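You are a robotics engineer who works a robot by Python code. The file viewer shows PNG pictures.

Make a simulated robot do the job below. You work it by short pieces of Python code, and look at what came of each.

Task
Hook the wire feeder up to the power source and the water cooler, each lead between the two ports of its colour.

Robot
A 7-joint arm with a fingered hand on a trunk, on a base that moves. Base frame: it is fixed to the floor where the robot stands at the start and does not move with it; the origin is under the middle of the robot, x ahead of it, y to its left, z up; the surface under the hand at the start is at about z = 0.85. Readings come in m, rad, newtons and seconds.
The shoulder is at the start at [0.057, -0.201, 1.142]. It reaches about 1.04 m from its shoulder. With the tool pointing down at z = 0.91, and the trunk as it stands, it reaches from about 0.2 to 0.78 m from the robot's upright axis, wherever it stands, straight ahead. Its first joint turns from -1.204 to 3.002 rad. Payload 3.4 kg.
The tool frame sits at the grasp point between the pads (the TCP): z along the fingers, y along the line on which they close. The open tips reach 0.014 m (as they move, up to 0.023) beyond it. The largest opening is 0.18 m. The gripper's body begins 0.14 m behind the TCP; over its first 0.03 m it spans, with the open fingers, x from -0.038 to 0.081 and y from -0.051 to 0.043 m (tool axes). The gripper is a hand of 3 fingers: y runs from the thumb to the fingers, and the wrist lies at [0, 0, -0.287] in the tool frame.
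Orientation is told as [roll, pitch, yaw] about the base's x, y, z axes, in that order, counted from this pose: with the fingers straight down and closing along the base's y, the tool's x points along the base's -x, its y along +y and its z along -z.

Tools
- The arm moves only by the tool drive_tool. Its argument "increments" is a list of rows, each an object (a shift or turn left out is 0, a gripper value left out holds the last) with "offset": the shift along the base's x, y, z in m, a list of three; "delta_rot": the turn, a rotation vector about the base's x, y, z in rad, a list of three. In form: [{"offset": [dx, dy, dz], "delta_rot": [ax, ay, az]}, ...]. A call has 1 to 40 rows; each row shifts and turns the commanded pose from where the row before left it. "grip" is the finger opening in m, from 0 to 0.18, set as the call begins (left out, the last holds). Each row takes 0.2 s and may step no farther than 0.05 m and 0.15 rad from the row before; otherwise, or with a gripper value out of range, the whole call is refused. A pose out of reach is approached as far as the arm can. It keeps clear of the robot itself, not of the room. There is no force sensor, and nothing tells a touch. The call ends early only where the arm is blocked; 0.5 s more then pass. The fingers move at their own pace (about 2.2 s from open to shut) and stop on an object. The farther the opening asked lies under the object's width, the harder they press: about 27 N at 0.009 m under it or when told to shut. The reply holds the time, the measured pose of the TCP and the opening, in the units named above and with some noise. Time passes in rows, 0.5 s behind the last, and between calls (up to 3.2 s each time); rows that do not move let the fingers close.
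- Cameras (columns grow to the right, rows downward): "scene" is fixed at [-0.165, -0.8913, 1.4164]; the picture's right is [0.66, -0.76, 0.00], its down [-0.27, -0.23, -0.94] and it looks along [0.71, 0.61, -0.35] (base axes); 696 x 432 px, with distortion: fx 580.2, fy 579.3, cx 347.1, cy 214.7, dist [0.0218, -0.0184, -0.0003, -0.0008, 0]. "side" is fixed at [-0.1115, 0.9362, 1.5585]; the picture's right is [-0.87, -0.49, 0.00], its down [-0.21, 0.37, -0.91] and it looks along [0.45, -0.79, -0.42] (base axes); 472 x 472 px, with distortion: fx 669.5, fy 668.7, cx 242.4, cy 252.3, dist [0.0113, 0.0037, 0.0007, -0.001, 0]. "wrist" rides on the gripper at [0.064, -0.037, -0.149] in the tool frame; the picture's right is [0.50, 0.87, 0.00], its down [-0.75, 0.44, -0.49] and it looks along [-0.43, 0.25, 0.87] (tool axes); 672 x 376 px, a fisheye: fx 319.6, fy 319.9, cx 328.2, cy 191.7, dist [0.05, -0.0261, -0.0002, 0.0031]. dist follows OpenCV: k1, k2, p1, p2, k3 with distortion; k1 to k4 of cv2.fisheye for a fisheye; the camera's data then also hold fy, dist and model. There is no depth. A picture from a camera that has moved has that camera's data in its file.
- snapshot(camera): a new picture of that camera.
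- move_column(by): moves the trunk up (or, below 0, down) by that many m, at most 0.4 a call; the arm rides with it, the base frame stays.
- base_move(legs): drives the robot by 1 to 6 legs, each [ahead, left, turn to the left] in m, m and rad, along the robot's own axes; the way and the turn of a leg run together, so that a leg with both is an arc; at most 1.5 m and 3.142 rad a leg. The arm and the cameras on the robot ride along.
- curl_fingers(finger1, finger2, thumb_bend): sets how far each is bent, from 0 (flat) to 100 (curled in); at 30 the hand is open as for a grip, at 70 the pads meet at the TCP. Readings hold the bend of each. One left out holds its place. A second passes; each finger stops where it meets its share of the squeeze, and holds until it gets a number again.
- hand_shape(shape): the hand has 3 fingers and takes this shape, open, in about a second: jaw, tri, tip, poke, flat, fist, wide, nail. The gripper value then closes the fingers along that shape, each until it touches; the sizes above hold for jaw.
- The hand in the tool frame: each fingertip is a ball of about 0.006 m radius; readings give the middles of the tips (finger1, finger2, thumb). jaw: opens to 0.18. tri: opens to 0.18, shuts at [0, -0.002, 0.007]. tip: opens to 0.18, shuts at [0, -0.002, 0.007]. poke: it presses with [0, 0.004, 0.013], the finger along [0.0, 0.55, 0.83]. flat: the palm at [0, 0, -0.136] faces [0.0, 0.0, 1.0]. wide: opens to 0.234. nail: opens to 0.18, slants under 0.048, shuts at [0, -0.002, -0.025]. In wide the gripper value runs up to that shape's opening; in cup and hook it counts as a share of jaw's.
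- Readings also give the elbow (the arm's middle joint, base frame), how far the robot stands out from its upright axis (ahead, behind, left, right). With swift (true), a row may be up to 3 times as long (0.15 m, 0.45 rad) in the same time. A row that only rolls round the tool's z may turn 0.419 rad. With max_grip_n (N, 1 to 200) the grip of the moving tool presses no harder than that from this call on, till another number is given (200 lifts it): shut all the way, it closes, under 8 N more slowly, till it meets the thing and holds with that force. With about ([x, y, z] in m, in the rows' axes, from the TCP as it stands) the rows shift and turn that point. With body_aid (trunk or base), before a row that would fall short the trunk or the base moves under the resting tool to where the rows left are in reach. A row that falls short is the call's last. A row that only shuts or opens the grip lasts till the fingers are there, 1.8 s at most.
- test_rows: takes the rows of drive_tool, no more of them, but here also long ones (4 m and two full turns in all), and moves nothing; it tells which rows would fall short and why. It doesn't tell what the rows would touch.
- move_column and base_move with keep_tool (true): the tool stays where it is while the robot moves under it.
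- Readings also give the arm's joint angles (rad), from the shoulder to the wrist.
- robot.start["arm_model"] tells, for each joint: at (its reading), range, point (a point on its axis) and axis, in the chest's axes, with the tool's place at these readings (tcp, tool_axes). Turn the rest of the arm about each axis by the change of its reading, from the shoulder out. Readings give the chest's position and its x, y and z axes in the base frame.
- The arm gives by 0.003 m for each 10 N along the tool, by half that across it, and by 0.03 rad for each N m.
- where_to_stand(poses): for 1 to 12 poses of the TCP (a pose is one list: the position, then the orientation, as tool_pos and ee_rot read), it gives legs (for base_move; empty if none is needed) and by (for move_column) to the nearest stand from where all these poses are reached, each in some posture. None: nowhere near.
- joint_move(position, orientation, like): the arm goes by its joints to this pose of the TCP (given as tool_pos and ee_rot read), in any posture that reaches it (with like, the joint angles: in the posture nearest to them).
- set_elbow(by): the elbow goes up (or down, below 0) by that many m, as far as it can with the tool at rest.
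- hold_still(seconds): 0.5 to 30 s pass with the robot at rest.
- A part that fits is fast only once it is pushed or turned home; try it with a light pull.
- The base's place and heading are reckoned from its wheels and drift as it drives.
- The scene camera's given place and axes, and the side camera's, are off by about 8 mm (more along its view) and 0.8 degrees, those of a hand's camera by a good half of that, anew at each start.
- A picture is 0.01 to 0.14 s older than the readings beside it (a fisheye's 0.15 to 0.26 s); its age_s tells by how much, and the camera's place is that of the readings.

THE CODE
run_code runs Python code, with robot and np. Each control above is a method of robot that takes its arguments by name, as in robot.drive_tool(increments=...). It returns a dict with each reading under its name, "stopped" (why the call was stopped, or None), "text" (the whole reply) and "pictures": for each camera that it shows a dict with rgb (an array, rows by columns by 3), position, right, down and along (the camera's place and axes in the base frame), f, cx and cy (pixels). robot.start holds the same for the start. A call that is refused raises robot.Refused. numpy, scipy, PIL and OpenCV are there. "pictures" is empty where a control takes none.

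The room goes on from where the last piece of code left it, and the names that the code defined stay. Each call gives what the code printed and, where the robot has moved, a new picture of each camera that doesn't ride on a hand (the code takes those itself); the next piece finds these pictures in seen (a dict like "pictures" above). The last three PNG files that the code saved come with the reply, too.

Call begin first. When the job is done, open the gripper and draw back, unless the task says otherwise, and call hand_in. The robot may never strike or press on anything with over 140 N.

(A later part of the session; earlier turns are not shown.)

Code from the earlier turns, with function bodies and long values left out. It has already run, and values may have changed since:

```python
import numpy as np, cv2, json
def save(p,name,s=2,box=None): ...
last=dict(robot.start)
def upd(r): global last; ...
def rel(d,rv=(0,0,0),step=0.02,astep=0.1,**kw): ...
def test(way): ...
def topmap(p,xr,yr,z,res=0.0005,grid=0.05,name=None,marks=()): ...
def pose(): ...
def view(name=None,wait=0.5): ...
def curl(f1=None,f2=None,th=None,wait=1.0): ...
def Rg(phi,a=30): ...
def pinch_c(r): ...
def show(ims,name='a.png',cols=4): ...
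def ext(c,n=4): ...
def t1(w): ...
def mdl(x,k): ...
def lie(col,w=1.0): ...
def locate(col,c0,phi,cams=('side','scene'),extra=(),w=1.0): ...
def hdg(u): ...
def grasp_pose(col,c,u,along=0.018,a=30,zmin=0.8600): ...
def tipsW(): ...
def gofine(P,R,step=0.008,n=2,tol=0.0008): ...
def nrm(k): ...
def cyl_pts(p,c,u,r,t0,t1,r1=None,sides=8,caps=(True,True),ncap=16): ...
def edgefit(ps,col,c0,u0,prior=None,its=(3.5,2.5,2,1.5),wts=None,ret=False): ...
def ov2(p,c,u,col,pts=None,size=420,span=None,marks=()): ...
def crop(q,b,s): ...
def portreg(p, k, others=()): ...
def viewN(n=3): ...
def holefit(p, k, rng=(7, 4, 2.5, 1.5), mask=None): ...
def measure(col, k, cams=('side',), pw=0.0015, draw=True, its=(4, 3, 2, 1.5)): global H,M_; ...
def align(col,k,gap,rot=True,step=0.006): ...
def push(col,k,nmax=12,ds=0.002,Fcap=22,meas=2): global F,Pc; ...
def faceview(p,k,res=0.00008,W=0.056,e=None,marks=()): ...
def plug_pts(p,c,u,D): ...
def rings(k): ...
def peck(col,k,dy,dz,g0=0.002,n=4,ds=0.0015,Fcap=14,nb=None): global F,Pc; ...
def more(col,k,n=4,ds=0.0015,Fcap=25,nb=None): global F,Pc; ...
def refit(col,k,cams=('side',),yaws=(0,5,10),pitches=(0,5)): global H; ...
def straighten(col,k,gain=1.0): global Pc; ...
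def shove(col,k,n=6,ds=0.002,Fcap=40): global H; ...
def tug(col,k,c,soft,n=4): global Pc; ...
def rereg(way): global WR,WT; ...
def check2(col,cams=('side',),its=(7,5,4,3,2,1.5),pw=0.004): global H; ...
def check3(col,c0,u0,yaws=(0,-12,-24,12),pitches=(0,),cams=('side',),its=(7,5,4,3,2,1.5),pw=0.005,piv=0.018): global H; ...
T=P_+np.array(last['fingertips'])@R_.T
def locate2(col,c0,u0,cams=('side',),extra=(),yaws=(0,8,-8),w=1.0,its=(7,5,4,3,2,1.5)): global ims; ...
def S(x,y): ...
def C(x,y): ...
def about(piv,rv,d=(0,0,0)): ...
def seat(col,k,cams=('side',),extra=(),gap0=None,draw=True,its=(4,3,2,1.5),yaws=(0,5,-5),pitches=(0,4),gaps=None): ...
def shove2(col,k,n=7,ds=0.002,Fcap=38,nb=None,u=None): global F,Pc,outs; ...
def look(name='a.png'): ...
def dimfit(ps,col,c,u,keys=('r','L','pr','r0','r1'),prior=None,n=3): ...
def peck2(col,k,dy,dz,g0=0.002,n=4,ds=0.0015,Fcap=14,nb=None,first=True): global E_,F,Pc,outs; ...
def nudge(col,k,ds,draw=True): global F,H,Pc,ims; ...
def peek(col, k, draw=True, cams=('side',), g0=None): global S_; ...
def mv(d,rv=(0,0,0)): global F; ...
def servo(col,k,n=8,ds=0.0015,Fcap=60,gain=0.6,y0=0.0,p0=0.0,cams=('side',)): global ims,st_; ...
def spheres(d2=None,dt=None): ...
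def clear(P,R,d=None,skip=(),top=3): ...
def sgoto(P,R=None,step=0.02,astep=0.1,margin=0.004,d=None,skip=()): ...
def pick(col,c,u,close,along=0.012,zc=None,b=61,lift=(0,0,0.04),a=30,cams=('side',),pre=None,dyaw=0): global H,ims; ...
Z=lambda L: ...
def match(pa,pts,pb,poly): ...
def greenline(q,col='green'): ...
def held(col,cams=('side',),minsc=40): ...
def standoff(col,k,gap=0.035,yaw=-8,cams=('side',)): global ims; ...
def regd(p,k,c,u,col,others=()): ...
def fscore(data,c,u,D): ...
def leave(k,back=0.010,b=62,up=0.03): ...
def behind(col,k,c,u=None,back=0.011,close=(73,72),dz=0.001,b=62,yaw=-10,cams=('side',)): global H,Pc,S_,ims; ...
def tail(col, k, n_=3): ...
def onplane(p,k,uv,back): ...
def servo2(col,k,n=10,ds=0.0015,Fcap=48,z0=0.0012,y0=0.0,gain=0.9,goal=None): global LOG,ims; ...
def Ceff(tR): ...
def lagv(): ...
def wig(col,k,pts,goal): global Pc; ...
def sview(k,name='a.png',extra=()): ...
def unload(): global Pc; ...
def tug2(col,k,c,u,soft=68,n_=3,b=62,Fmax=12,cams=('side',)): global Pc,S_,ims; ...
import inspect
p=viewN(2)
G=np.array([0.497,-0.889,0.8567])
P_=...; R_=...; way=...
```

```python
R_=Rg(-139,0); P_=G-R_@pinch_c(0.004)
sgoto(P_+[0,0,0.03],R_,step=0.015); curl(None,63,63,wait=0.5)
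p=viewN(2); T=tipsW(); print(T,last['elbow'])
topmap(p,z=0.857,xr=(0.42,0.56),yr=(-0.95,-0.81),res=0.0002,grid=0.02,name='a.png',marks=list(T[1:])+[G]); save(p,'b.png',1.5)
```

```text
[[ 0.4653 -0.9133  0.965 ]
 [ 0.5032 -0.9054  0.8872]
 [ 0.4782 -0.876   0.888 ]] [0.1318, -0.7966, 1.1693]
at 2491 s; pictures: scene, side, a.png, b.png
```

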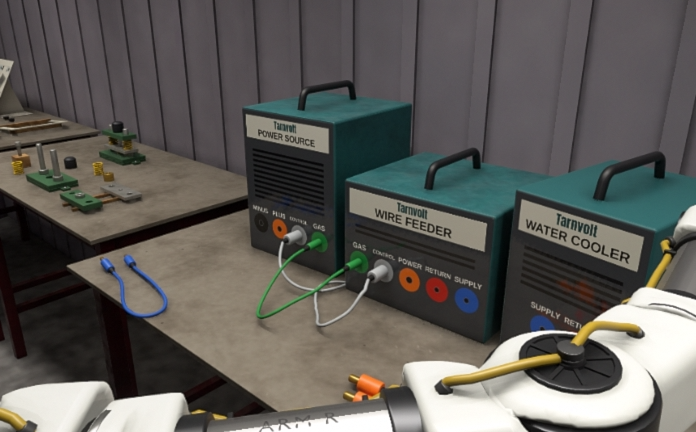

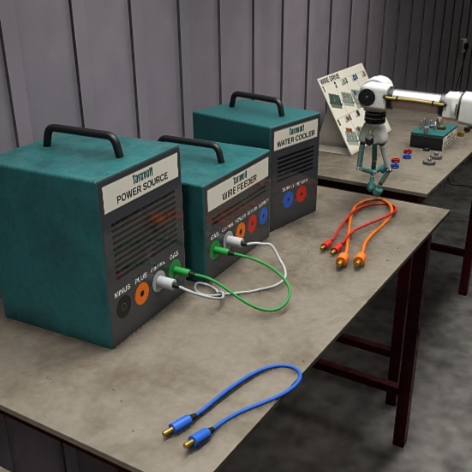

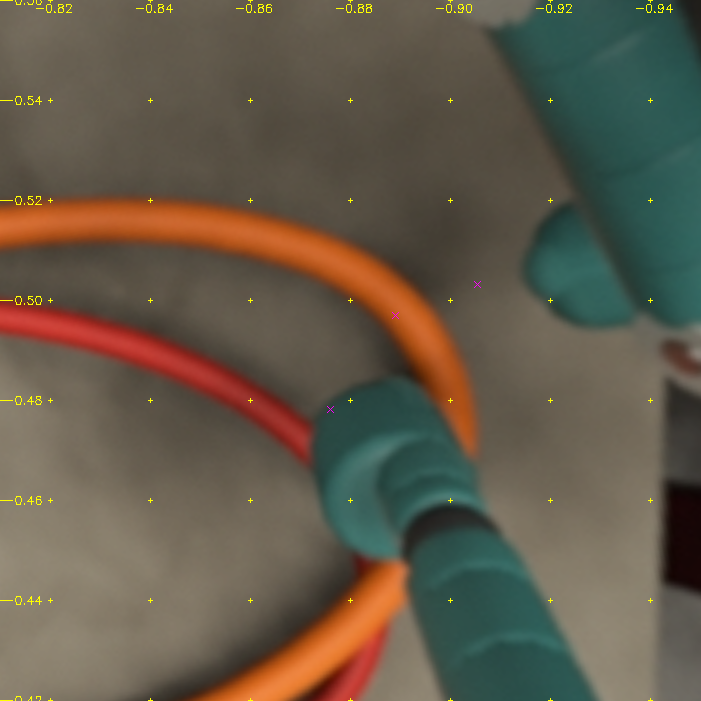

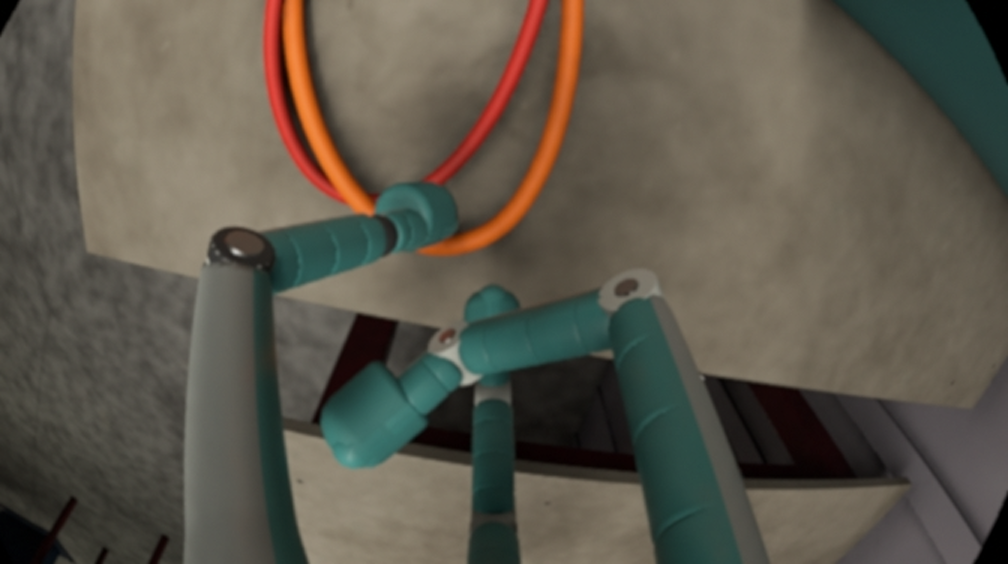

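```python
G=np.array([0.501,-0.888,0.8565]); P_=G-R_@pinch_c(0.004)
curl(None,65,65,wait=0.5)
T=P_+np.array(last['fingertips'])@R_.T; P_[2]+=0.8563-T[1:,2].min()
sgoto(P_+[0,0,0.012],R_,step=0.008); gofine(P_,R_,step=0.004)
p0=view(); print(tipsW().round(4))
curl(None,73,73); p1=view(); print((np.array(last['fingertips'][1:])*1e3).round().tolist(),last['bend'],tipsW().round(4))
rel([0,0,0.02],step=0.005); p2=view(); print((np.array(last['fingertips'][1:])*1e3).round().tolist(),last['bend'])
show([crop(q,(200,80,440,280),2) for q in (p0,p1,p2)],'a.png',3)
```

```text
[[ 0.4711 -0.9138  0.9349]
 [ 0.5073 -0.901   0.8581]
 [ 0.4905 -0.8792  0.8564]]
[[-10.0, 6.0, 6.0], [-0.0, -9.0, 7.0]] [100.0, 68.0, 68.0] [[ 0.4702 -0.9129  0.935 ]
 [ 0.5061 -0.895   0.8588]
 [ 0.4948 -0.8805  0.8582]]
[[-10.0, 9.0, 6.0], [-0.0, -7.0, 8.0]] [100.0, 67.0, 70.0]
at 2502 s; pictures: scene, side, a.png
```

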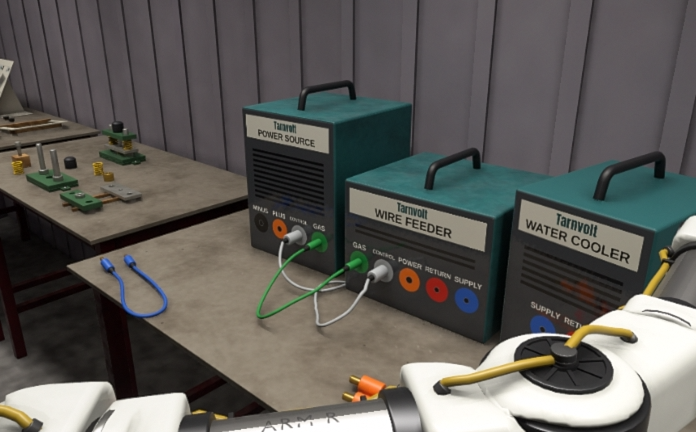

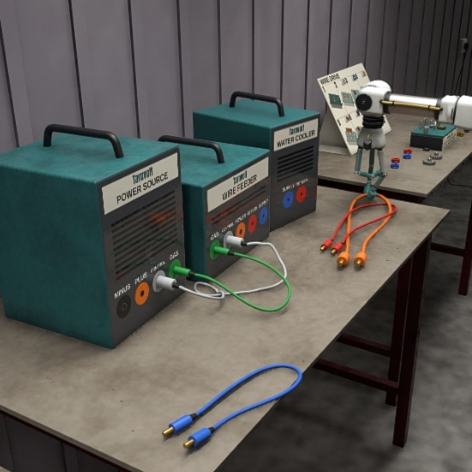

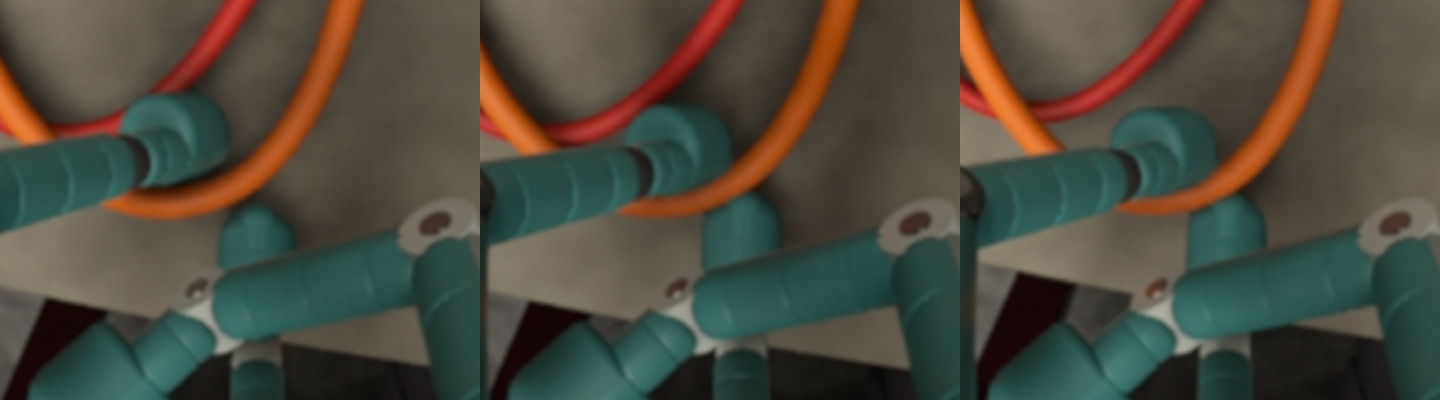

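```python
def tg(): 
    T=np.array(last['fingertips']); return (np.linalg.norm(T[1]-T[2])*1e3).round(1),(T[1:]*1e3).round().astype(int).tolist()
def sidez(box=(290,110,430,290),s=4,n=3): 
    return crop(ext('side',n),box,s)
sgoto([0.49,-0.875,0.94],R_,step=0.008); print(tg()); a=sidez()
sgoto([0.475,-0.84,1.02],R_,step=0.01); print(tg()); b=sidez()
p=view(); show([a,b],'a.png',2); save(p,'b.png',1.5)
```

```text
(np.float64(19.1), [[-10, 9, 6], [0, -7, 8]])
(np.float64(18.6), [[-10, 9, 7], [0, -7, 8]])
at 2507 s; pictures: scene, side, a.png, b.png
```

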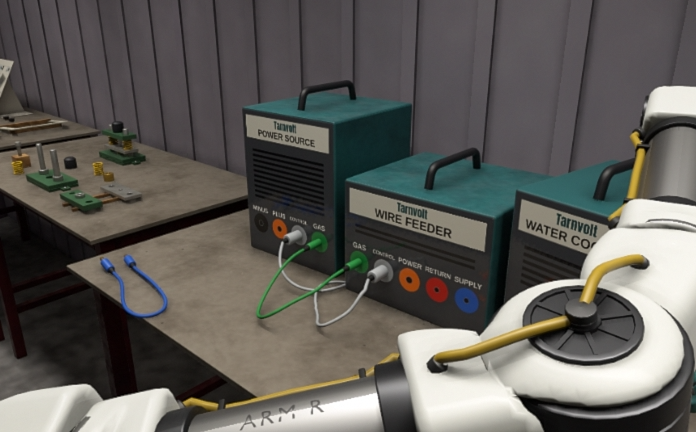

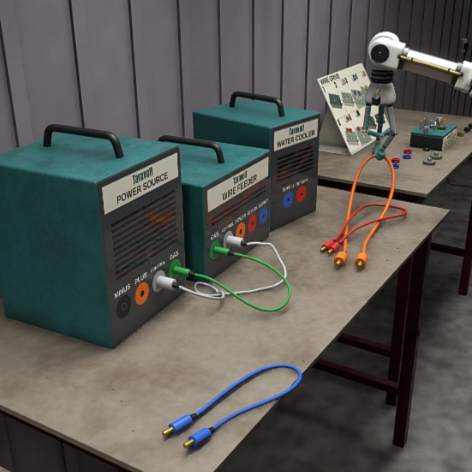

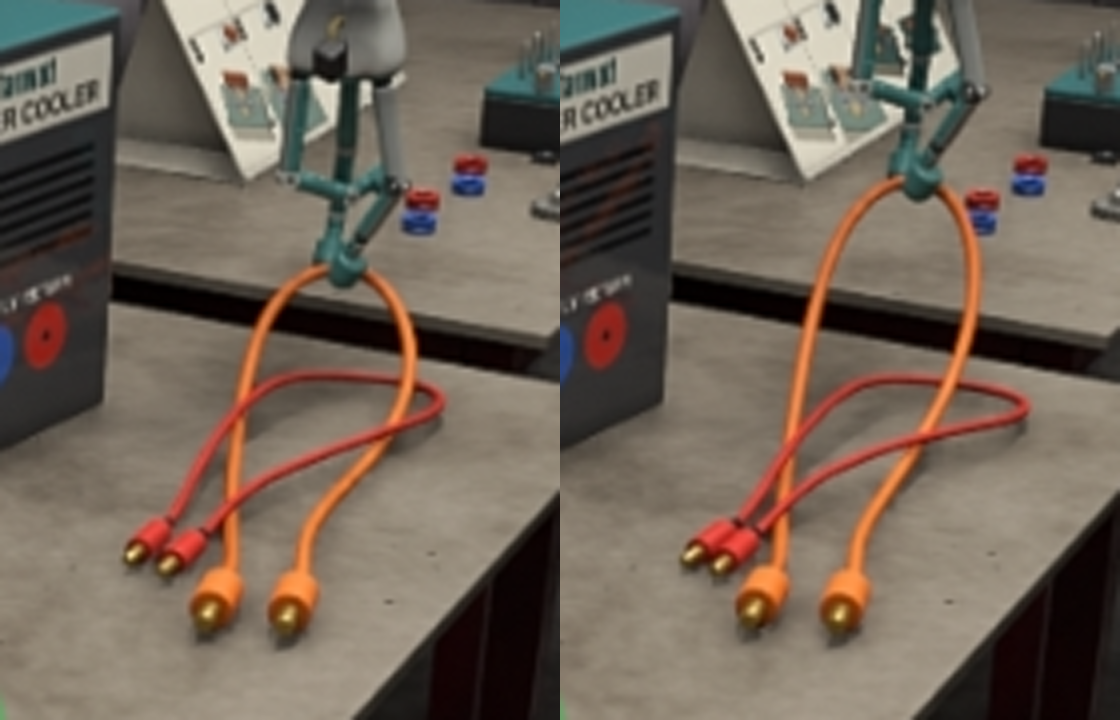

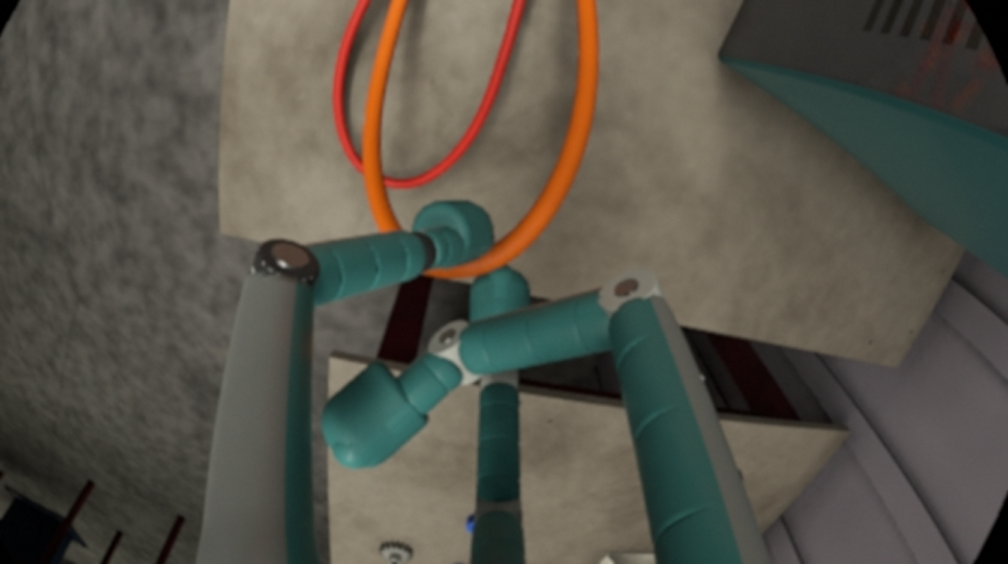

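```python
sgoto([0.47,-0.77,1.11],R_,step=0.01); print(tg()); a=sidez((280,80,420,290),4)
sgoto([0.46,-0.68,1.19],Rg(-139,-15),step=0.01); print(tg(),last['elbow']); b=sidez((280,80,420,290),4)
p=view(); show([a,b],'a.png',2); save(p,'b.png',1.5)
```

```text
goto err [-0.0025 -0.0022 -0.0006] 0.003 None
(np.float64(19.0), [[-10, 9, 6], [0, -7, 8]])
(np.float64(17.1), [[-9, 8, 6], [0, -6, 7]]) [0.0854, -0.8017, 1.2901]
at 2514 s; pictures: scene, side, a.png, b.png
```

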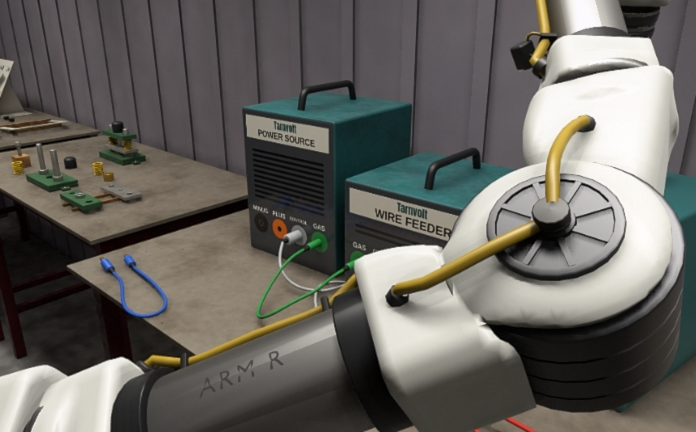

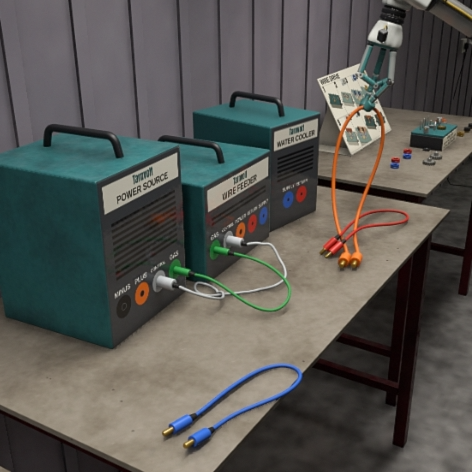

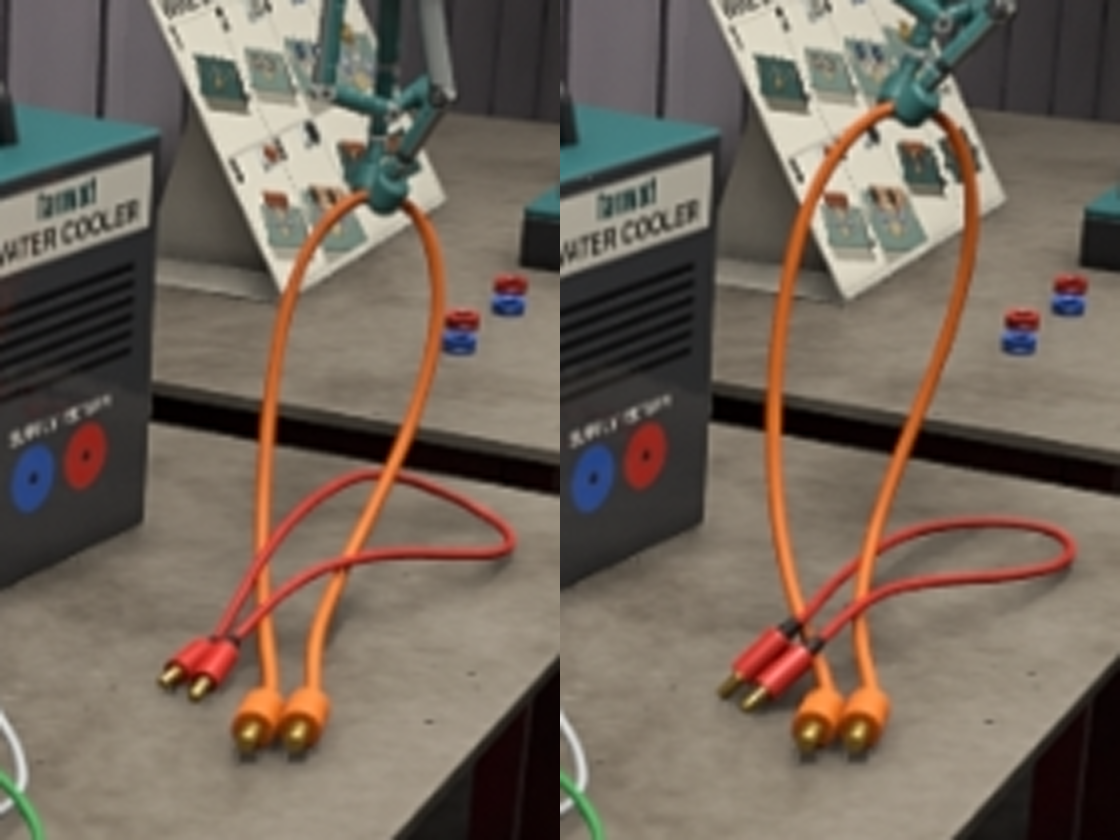

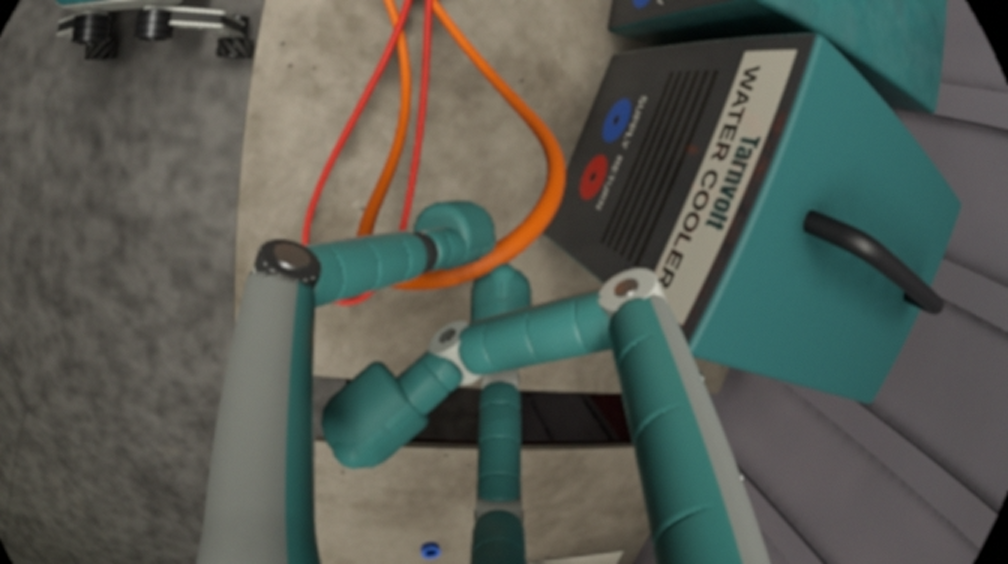

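```python
upd(robot.hold_still(seconds=0.5)); g=tg(); print(g,last['bend'])
if g[0]>16:
    sgoto([0.44,-0.57,1.26],Rg(-139,-28),step=0.015); print(tg(),last['elbow']); a=sidez((280,50,420,290),3.5)
    p=view(wait=0); show([a],'a.png',2); save(p,'b.png',1.5)
else:
    p=view(wait=0); save(p,'b.png',1.5)
```

```text
(np.float64(17.1), [[-9, 8, 6], [0, -6, 7]]) [100.0, 68.0, 70.0]
goto err [-0.0035  0.0013  0.0019] 0.005 None
(np.float64(17.1), [[-9, 8, 6], [0, -6, 7]]) [0.0679, -0.8022, 1.3043]
at 2518 s; pictures: scene, side, a.png, b.png
```

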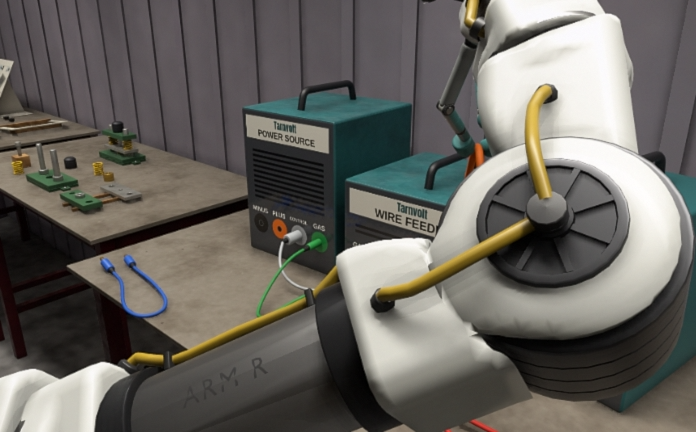

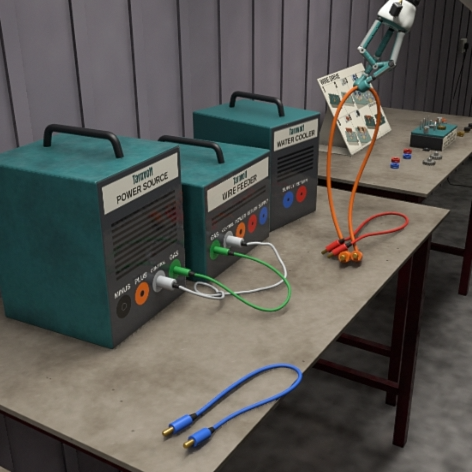

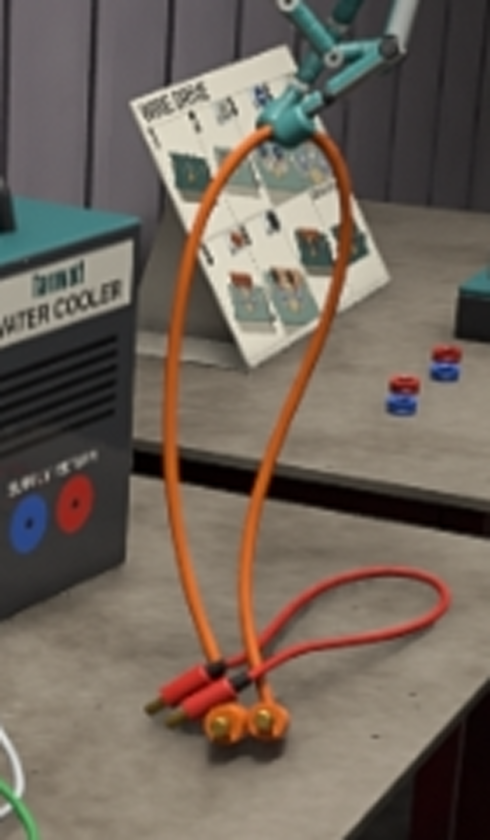

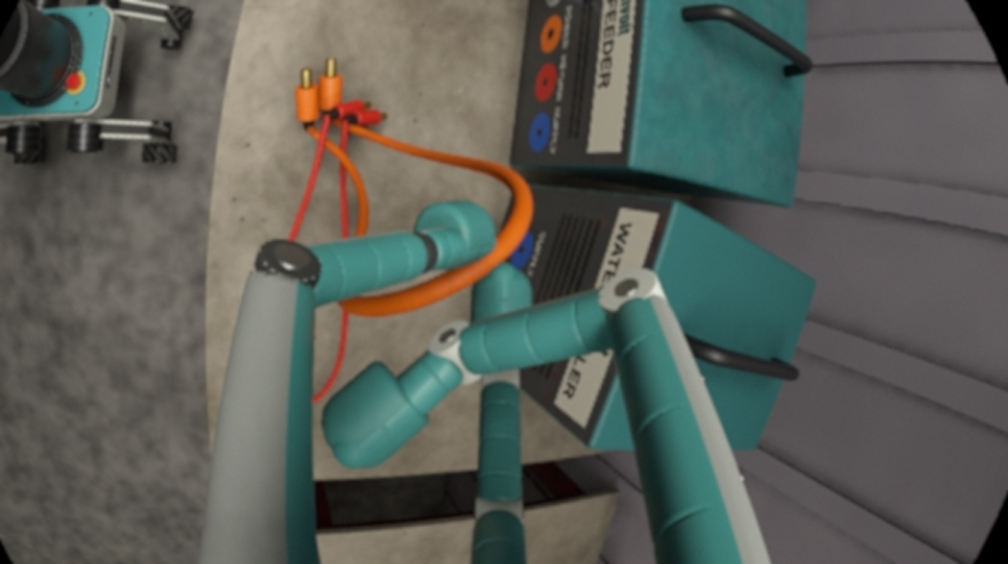

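```python
sgoto([0.43,-0.51,1.305],Rg(-139,-35),step=0.008); print(tg(),last['elbow']); a=sidez((290,190,420,290),6)
sgoto([0.425,-0.48,1.345],Rg(-139,-40),step=0.006); print(tg(),last['elbow']); b=sidez((290,190,420,290),6)
p=view(wait=0); show([a,b],'a.png',2); save(p,'b.png',1.5)
```

```text
(np.float64(17.1), [[-9, 8, 6], [0, -6, 7]]) [0.072, -0.797, 1.3214]
(np.float64(17.1), [[-9, 8, 6], [0, -6, 7]]) [0.0684, -0.7884, 1.335]
at 2523 s; pictures: scene, side, a.png, b.png
```

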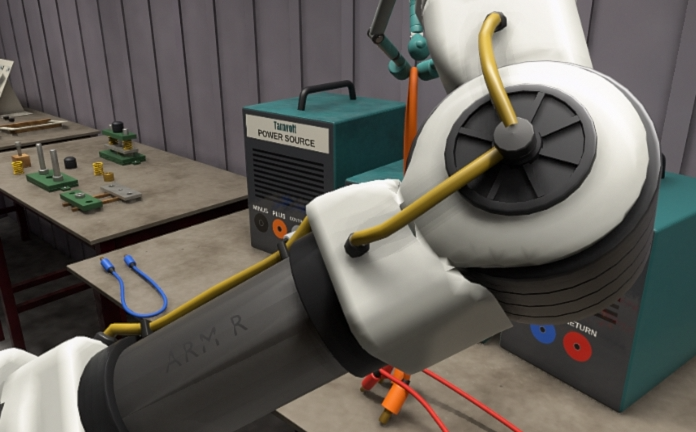

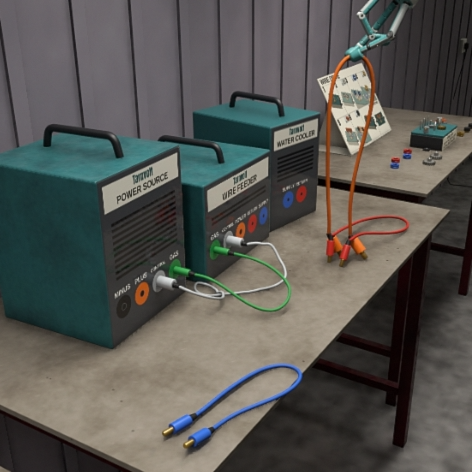

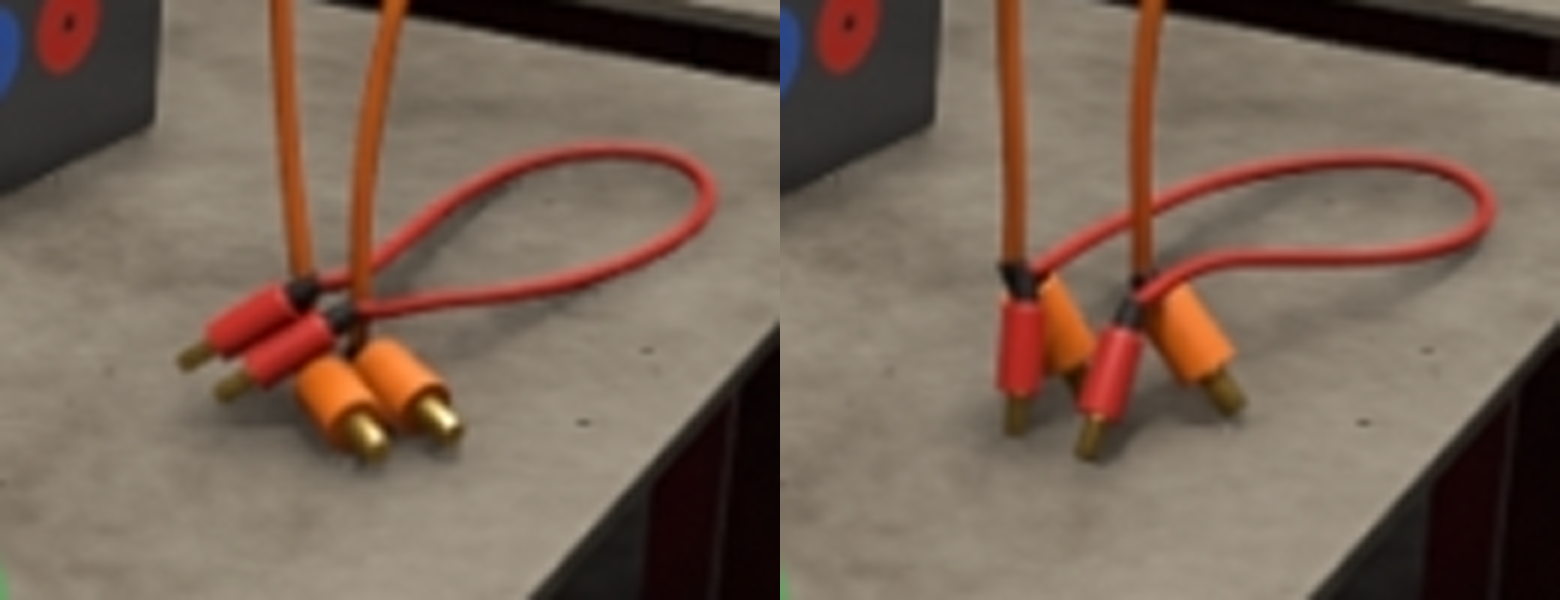

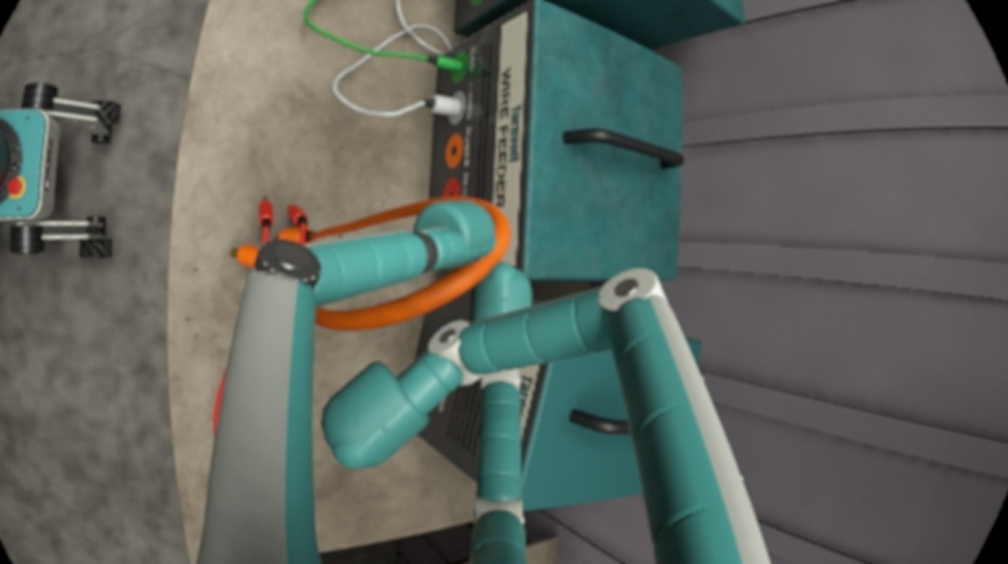

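```python
sgoto([0.425,-0.475,1.37],Rg(-139,-40),step=0.005); print(tg(),last['elbow']); upd(robot.hold_still(seconds=1)); b=sidez((290,190,420,290),6)
sc=crop(ext('scene',2),(330,330,460,430),6)
p=view(wait=0); show([b,sc],'a.png',2); save(p,'b.png',4,(120,90,280,220))
```

```text
goto err [-0.0029  0.0018  0.0006] 0.006 None
(np.float64(17.1), [[-9, 8, 6], [0, -6, 7]]) [0.0698, -0.7743, 1.3474]
at 2527 s; pictures: scene, side, a.png, b.png
```

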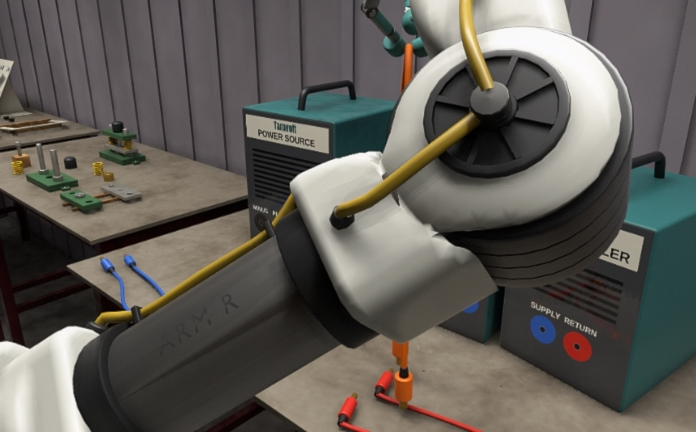

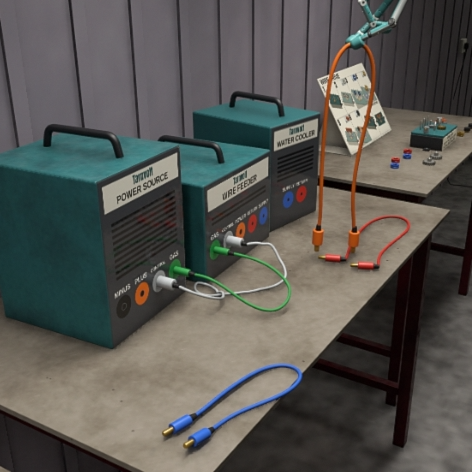

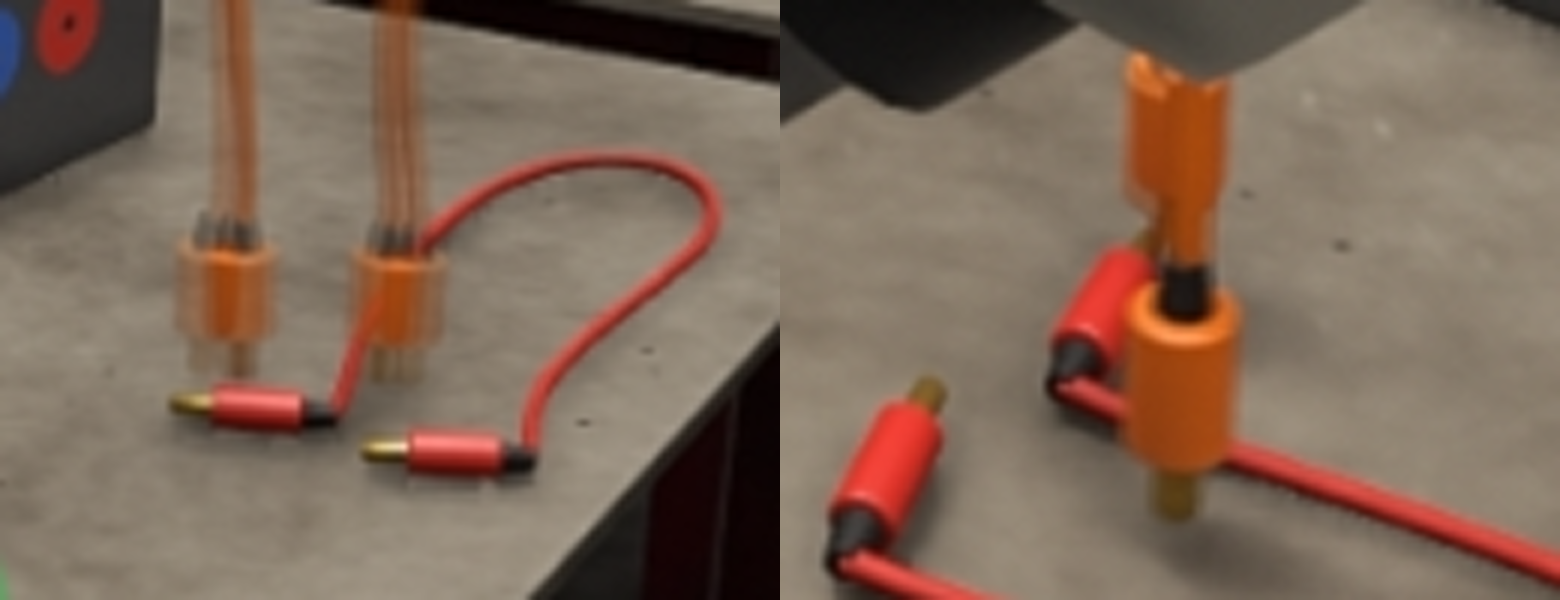

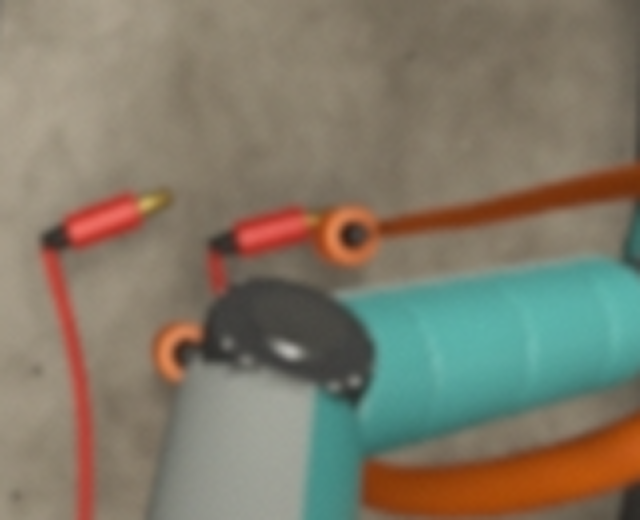

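```python
way=[([0.425,-0.47,1.39],Rg(-145,-40)),([0.38,-0.39,1.385],Rg(-170,-42)),([0.38,-0.34,1.34],Rg(-170,-42)),([0.385,-0.22,1.26],Rg(-170,-40)),([0.395,-0.10,1.12],Rg(-165,-38)),([0.41,0.0,0.97],Rg(-160,-35)),([0.42,0.045,0.872],Rg(-155,-35))]
way=[(np.array(a),b) for a,b in way]
print(test(way)); print(last['joint angles'])
```

```text
every row is in reach
fingertips at the last pose, as now bent (base frame): [[0.35, 0.013, 0.905], [0.425, 0.034, 0.866], [0.418, 0.05, 0.865]]
[2.44, 0.775, -1.381, 1.557, 1.977, -1.562, 1.332]
at 2531 s; pictures: scene, side
```

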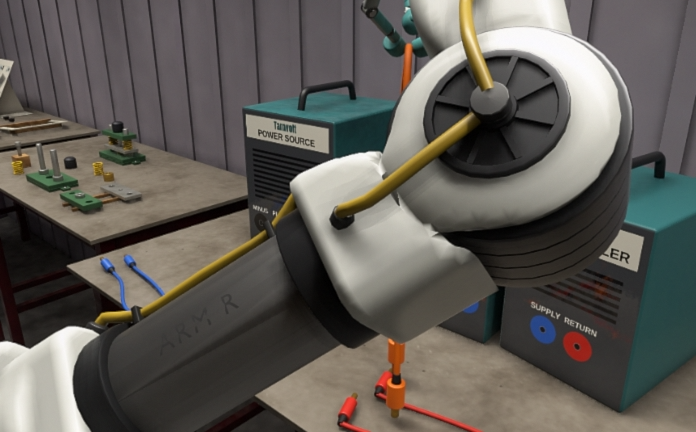

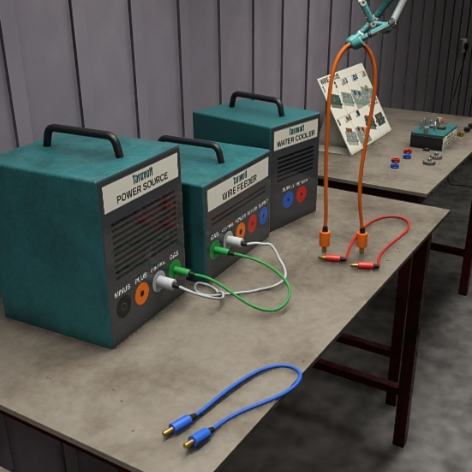

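```python
sgoto(*way[0],step=0.005,astep=0.03); sgoto(*way[1],step=0.005,astep=0.03); upd(robot.hold_still(seconds=1)); print(tg(),last['elbow'])
sd=ext('side',1); sc=ext('scene',1); p=view(wait=0)
show([crop(sd,(240,190,400,320),5),crop(sc,(280,300,440,430),5)],'a.png',2); save(p,'b.png',1.5)
```

```text
(np.float64(17.1), [[-9, 8, 6], [0, -6, 7]]) [0.0587, -0.7082, 1.4178]
at 2543 s; pictures: scene, side, a.png, b.png
```

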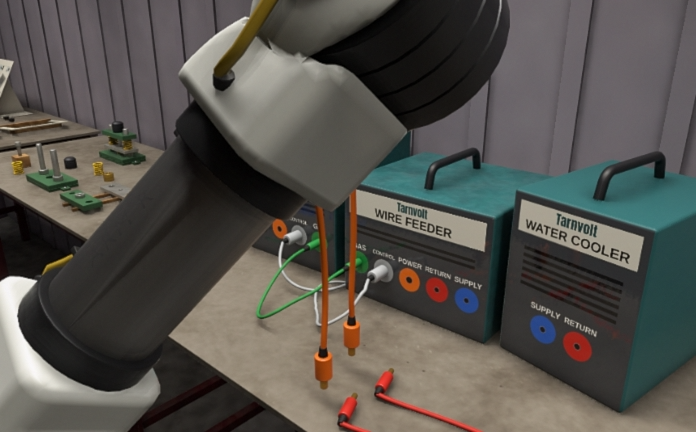

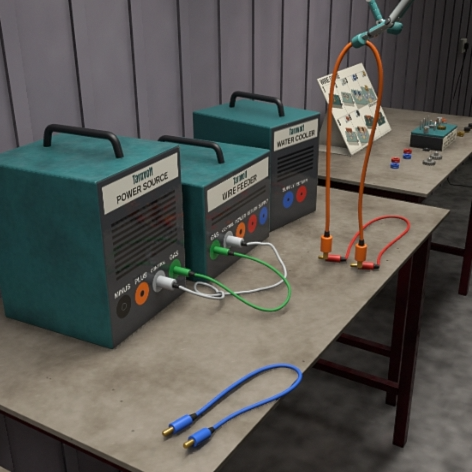

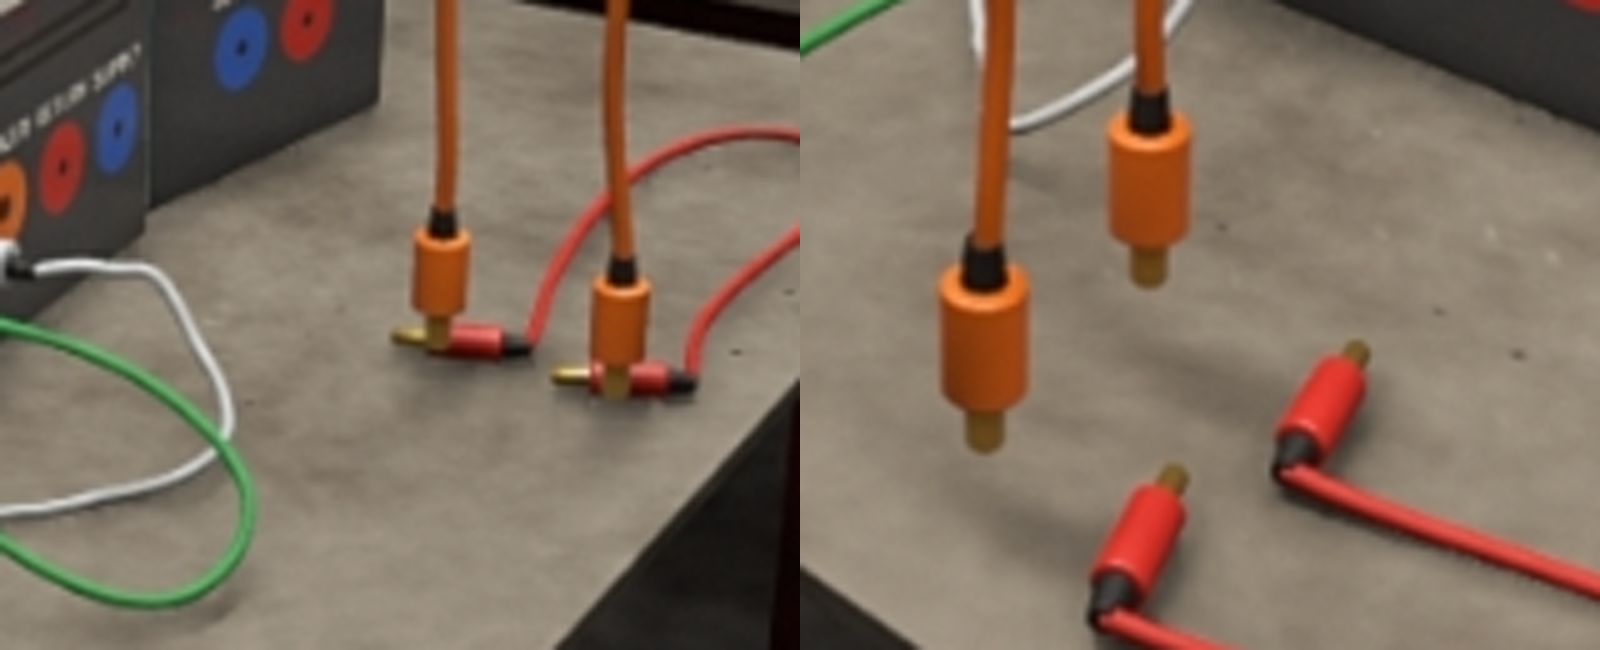

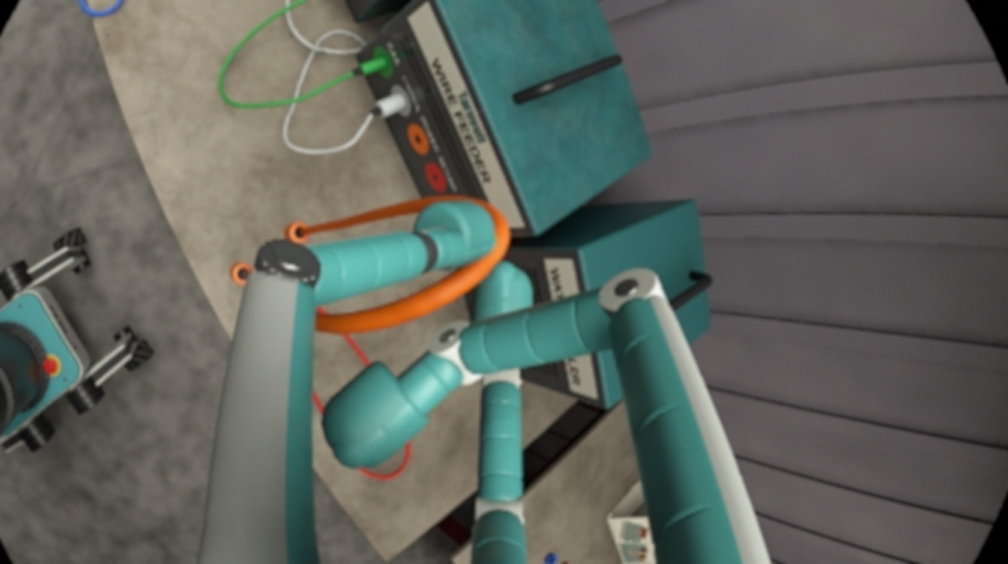

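```python
sgoto([0.39,-0.365,1.36],Rg(-170,-42),step=0.004); sgoto([0.39,-0.32,1.335],Rg(-170,-42),step=0.005); a=crop(ext('side',1),(240,190,400,320),4); print(tg())
sgoto([0.39,-0.24,1.27],Rg(-170,-40),step=0.008); b=crop(ext('side',1),(240,190,400,320),4); print(tg(),last['elbow'])
show([a,b],'a.png',2)
```

```text
(np.float64(17.1), [[-9, 8, 6], [0, -6, 7]])
(np.float64(17.1), [[-9, 8, 6], [0, -6, 7]]) [0.1109, -0.6225, 1.4166]
at 2557 s; pictures: scene, side, a.png
```

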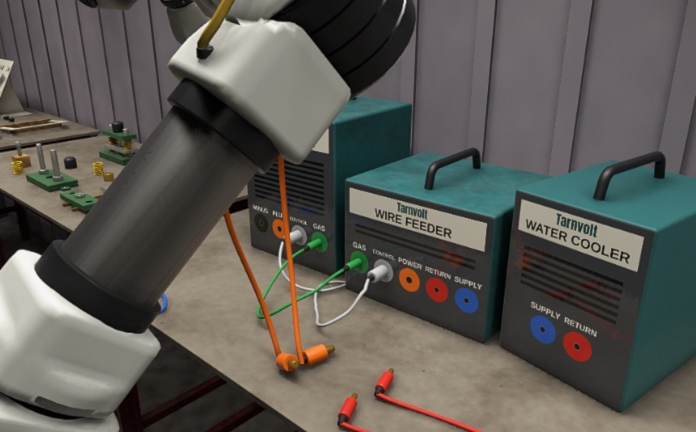

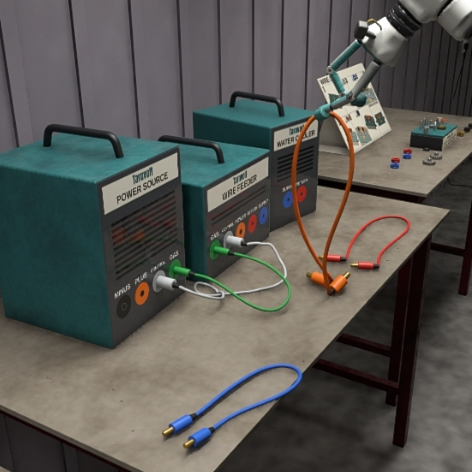

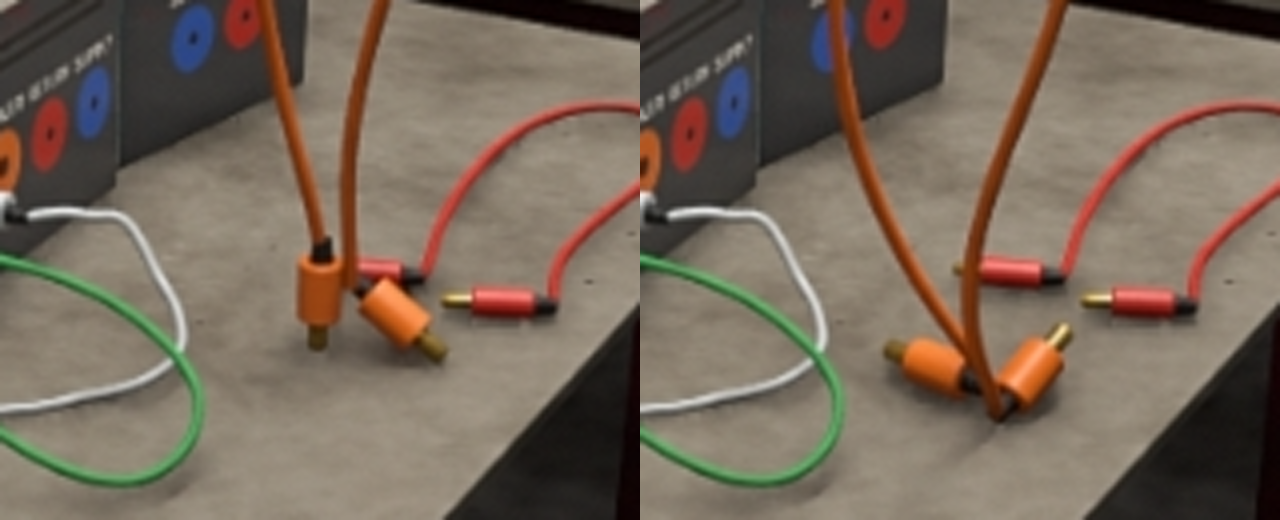

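```python
sgoto([0.40,-0.13,1.17],Rg(-168,-38),step=0.01); a=crop(ext('side',1),(200,180,400,400),3); print(tg())
sgoto([0.42,-0.02,1.03],Rg(-165,-35),step=0.01); b=crop(ext('side',1),(200,180,400,400),3); print(tg(),last['elbow'])
show([a,b],'a.png',2)
```

```text
(np.float64(17.1), [[-9, 8, 6], [0, -6, 7]])
(np.float64(17.1), [[-9, 8, 6], [0, -6, 7]]) [0.1803, -0.4175, 1.3173]
at 2567 s; pictures: scene, side, a.png
```

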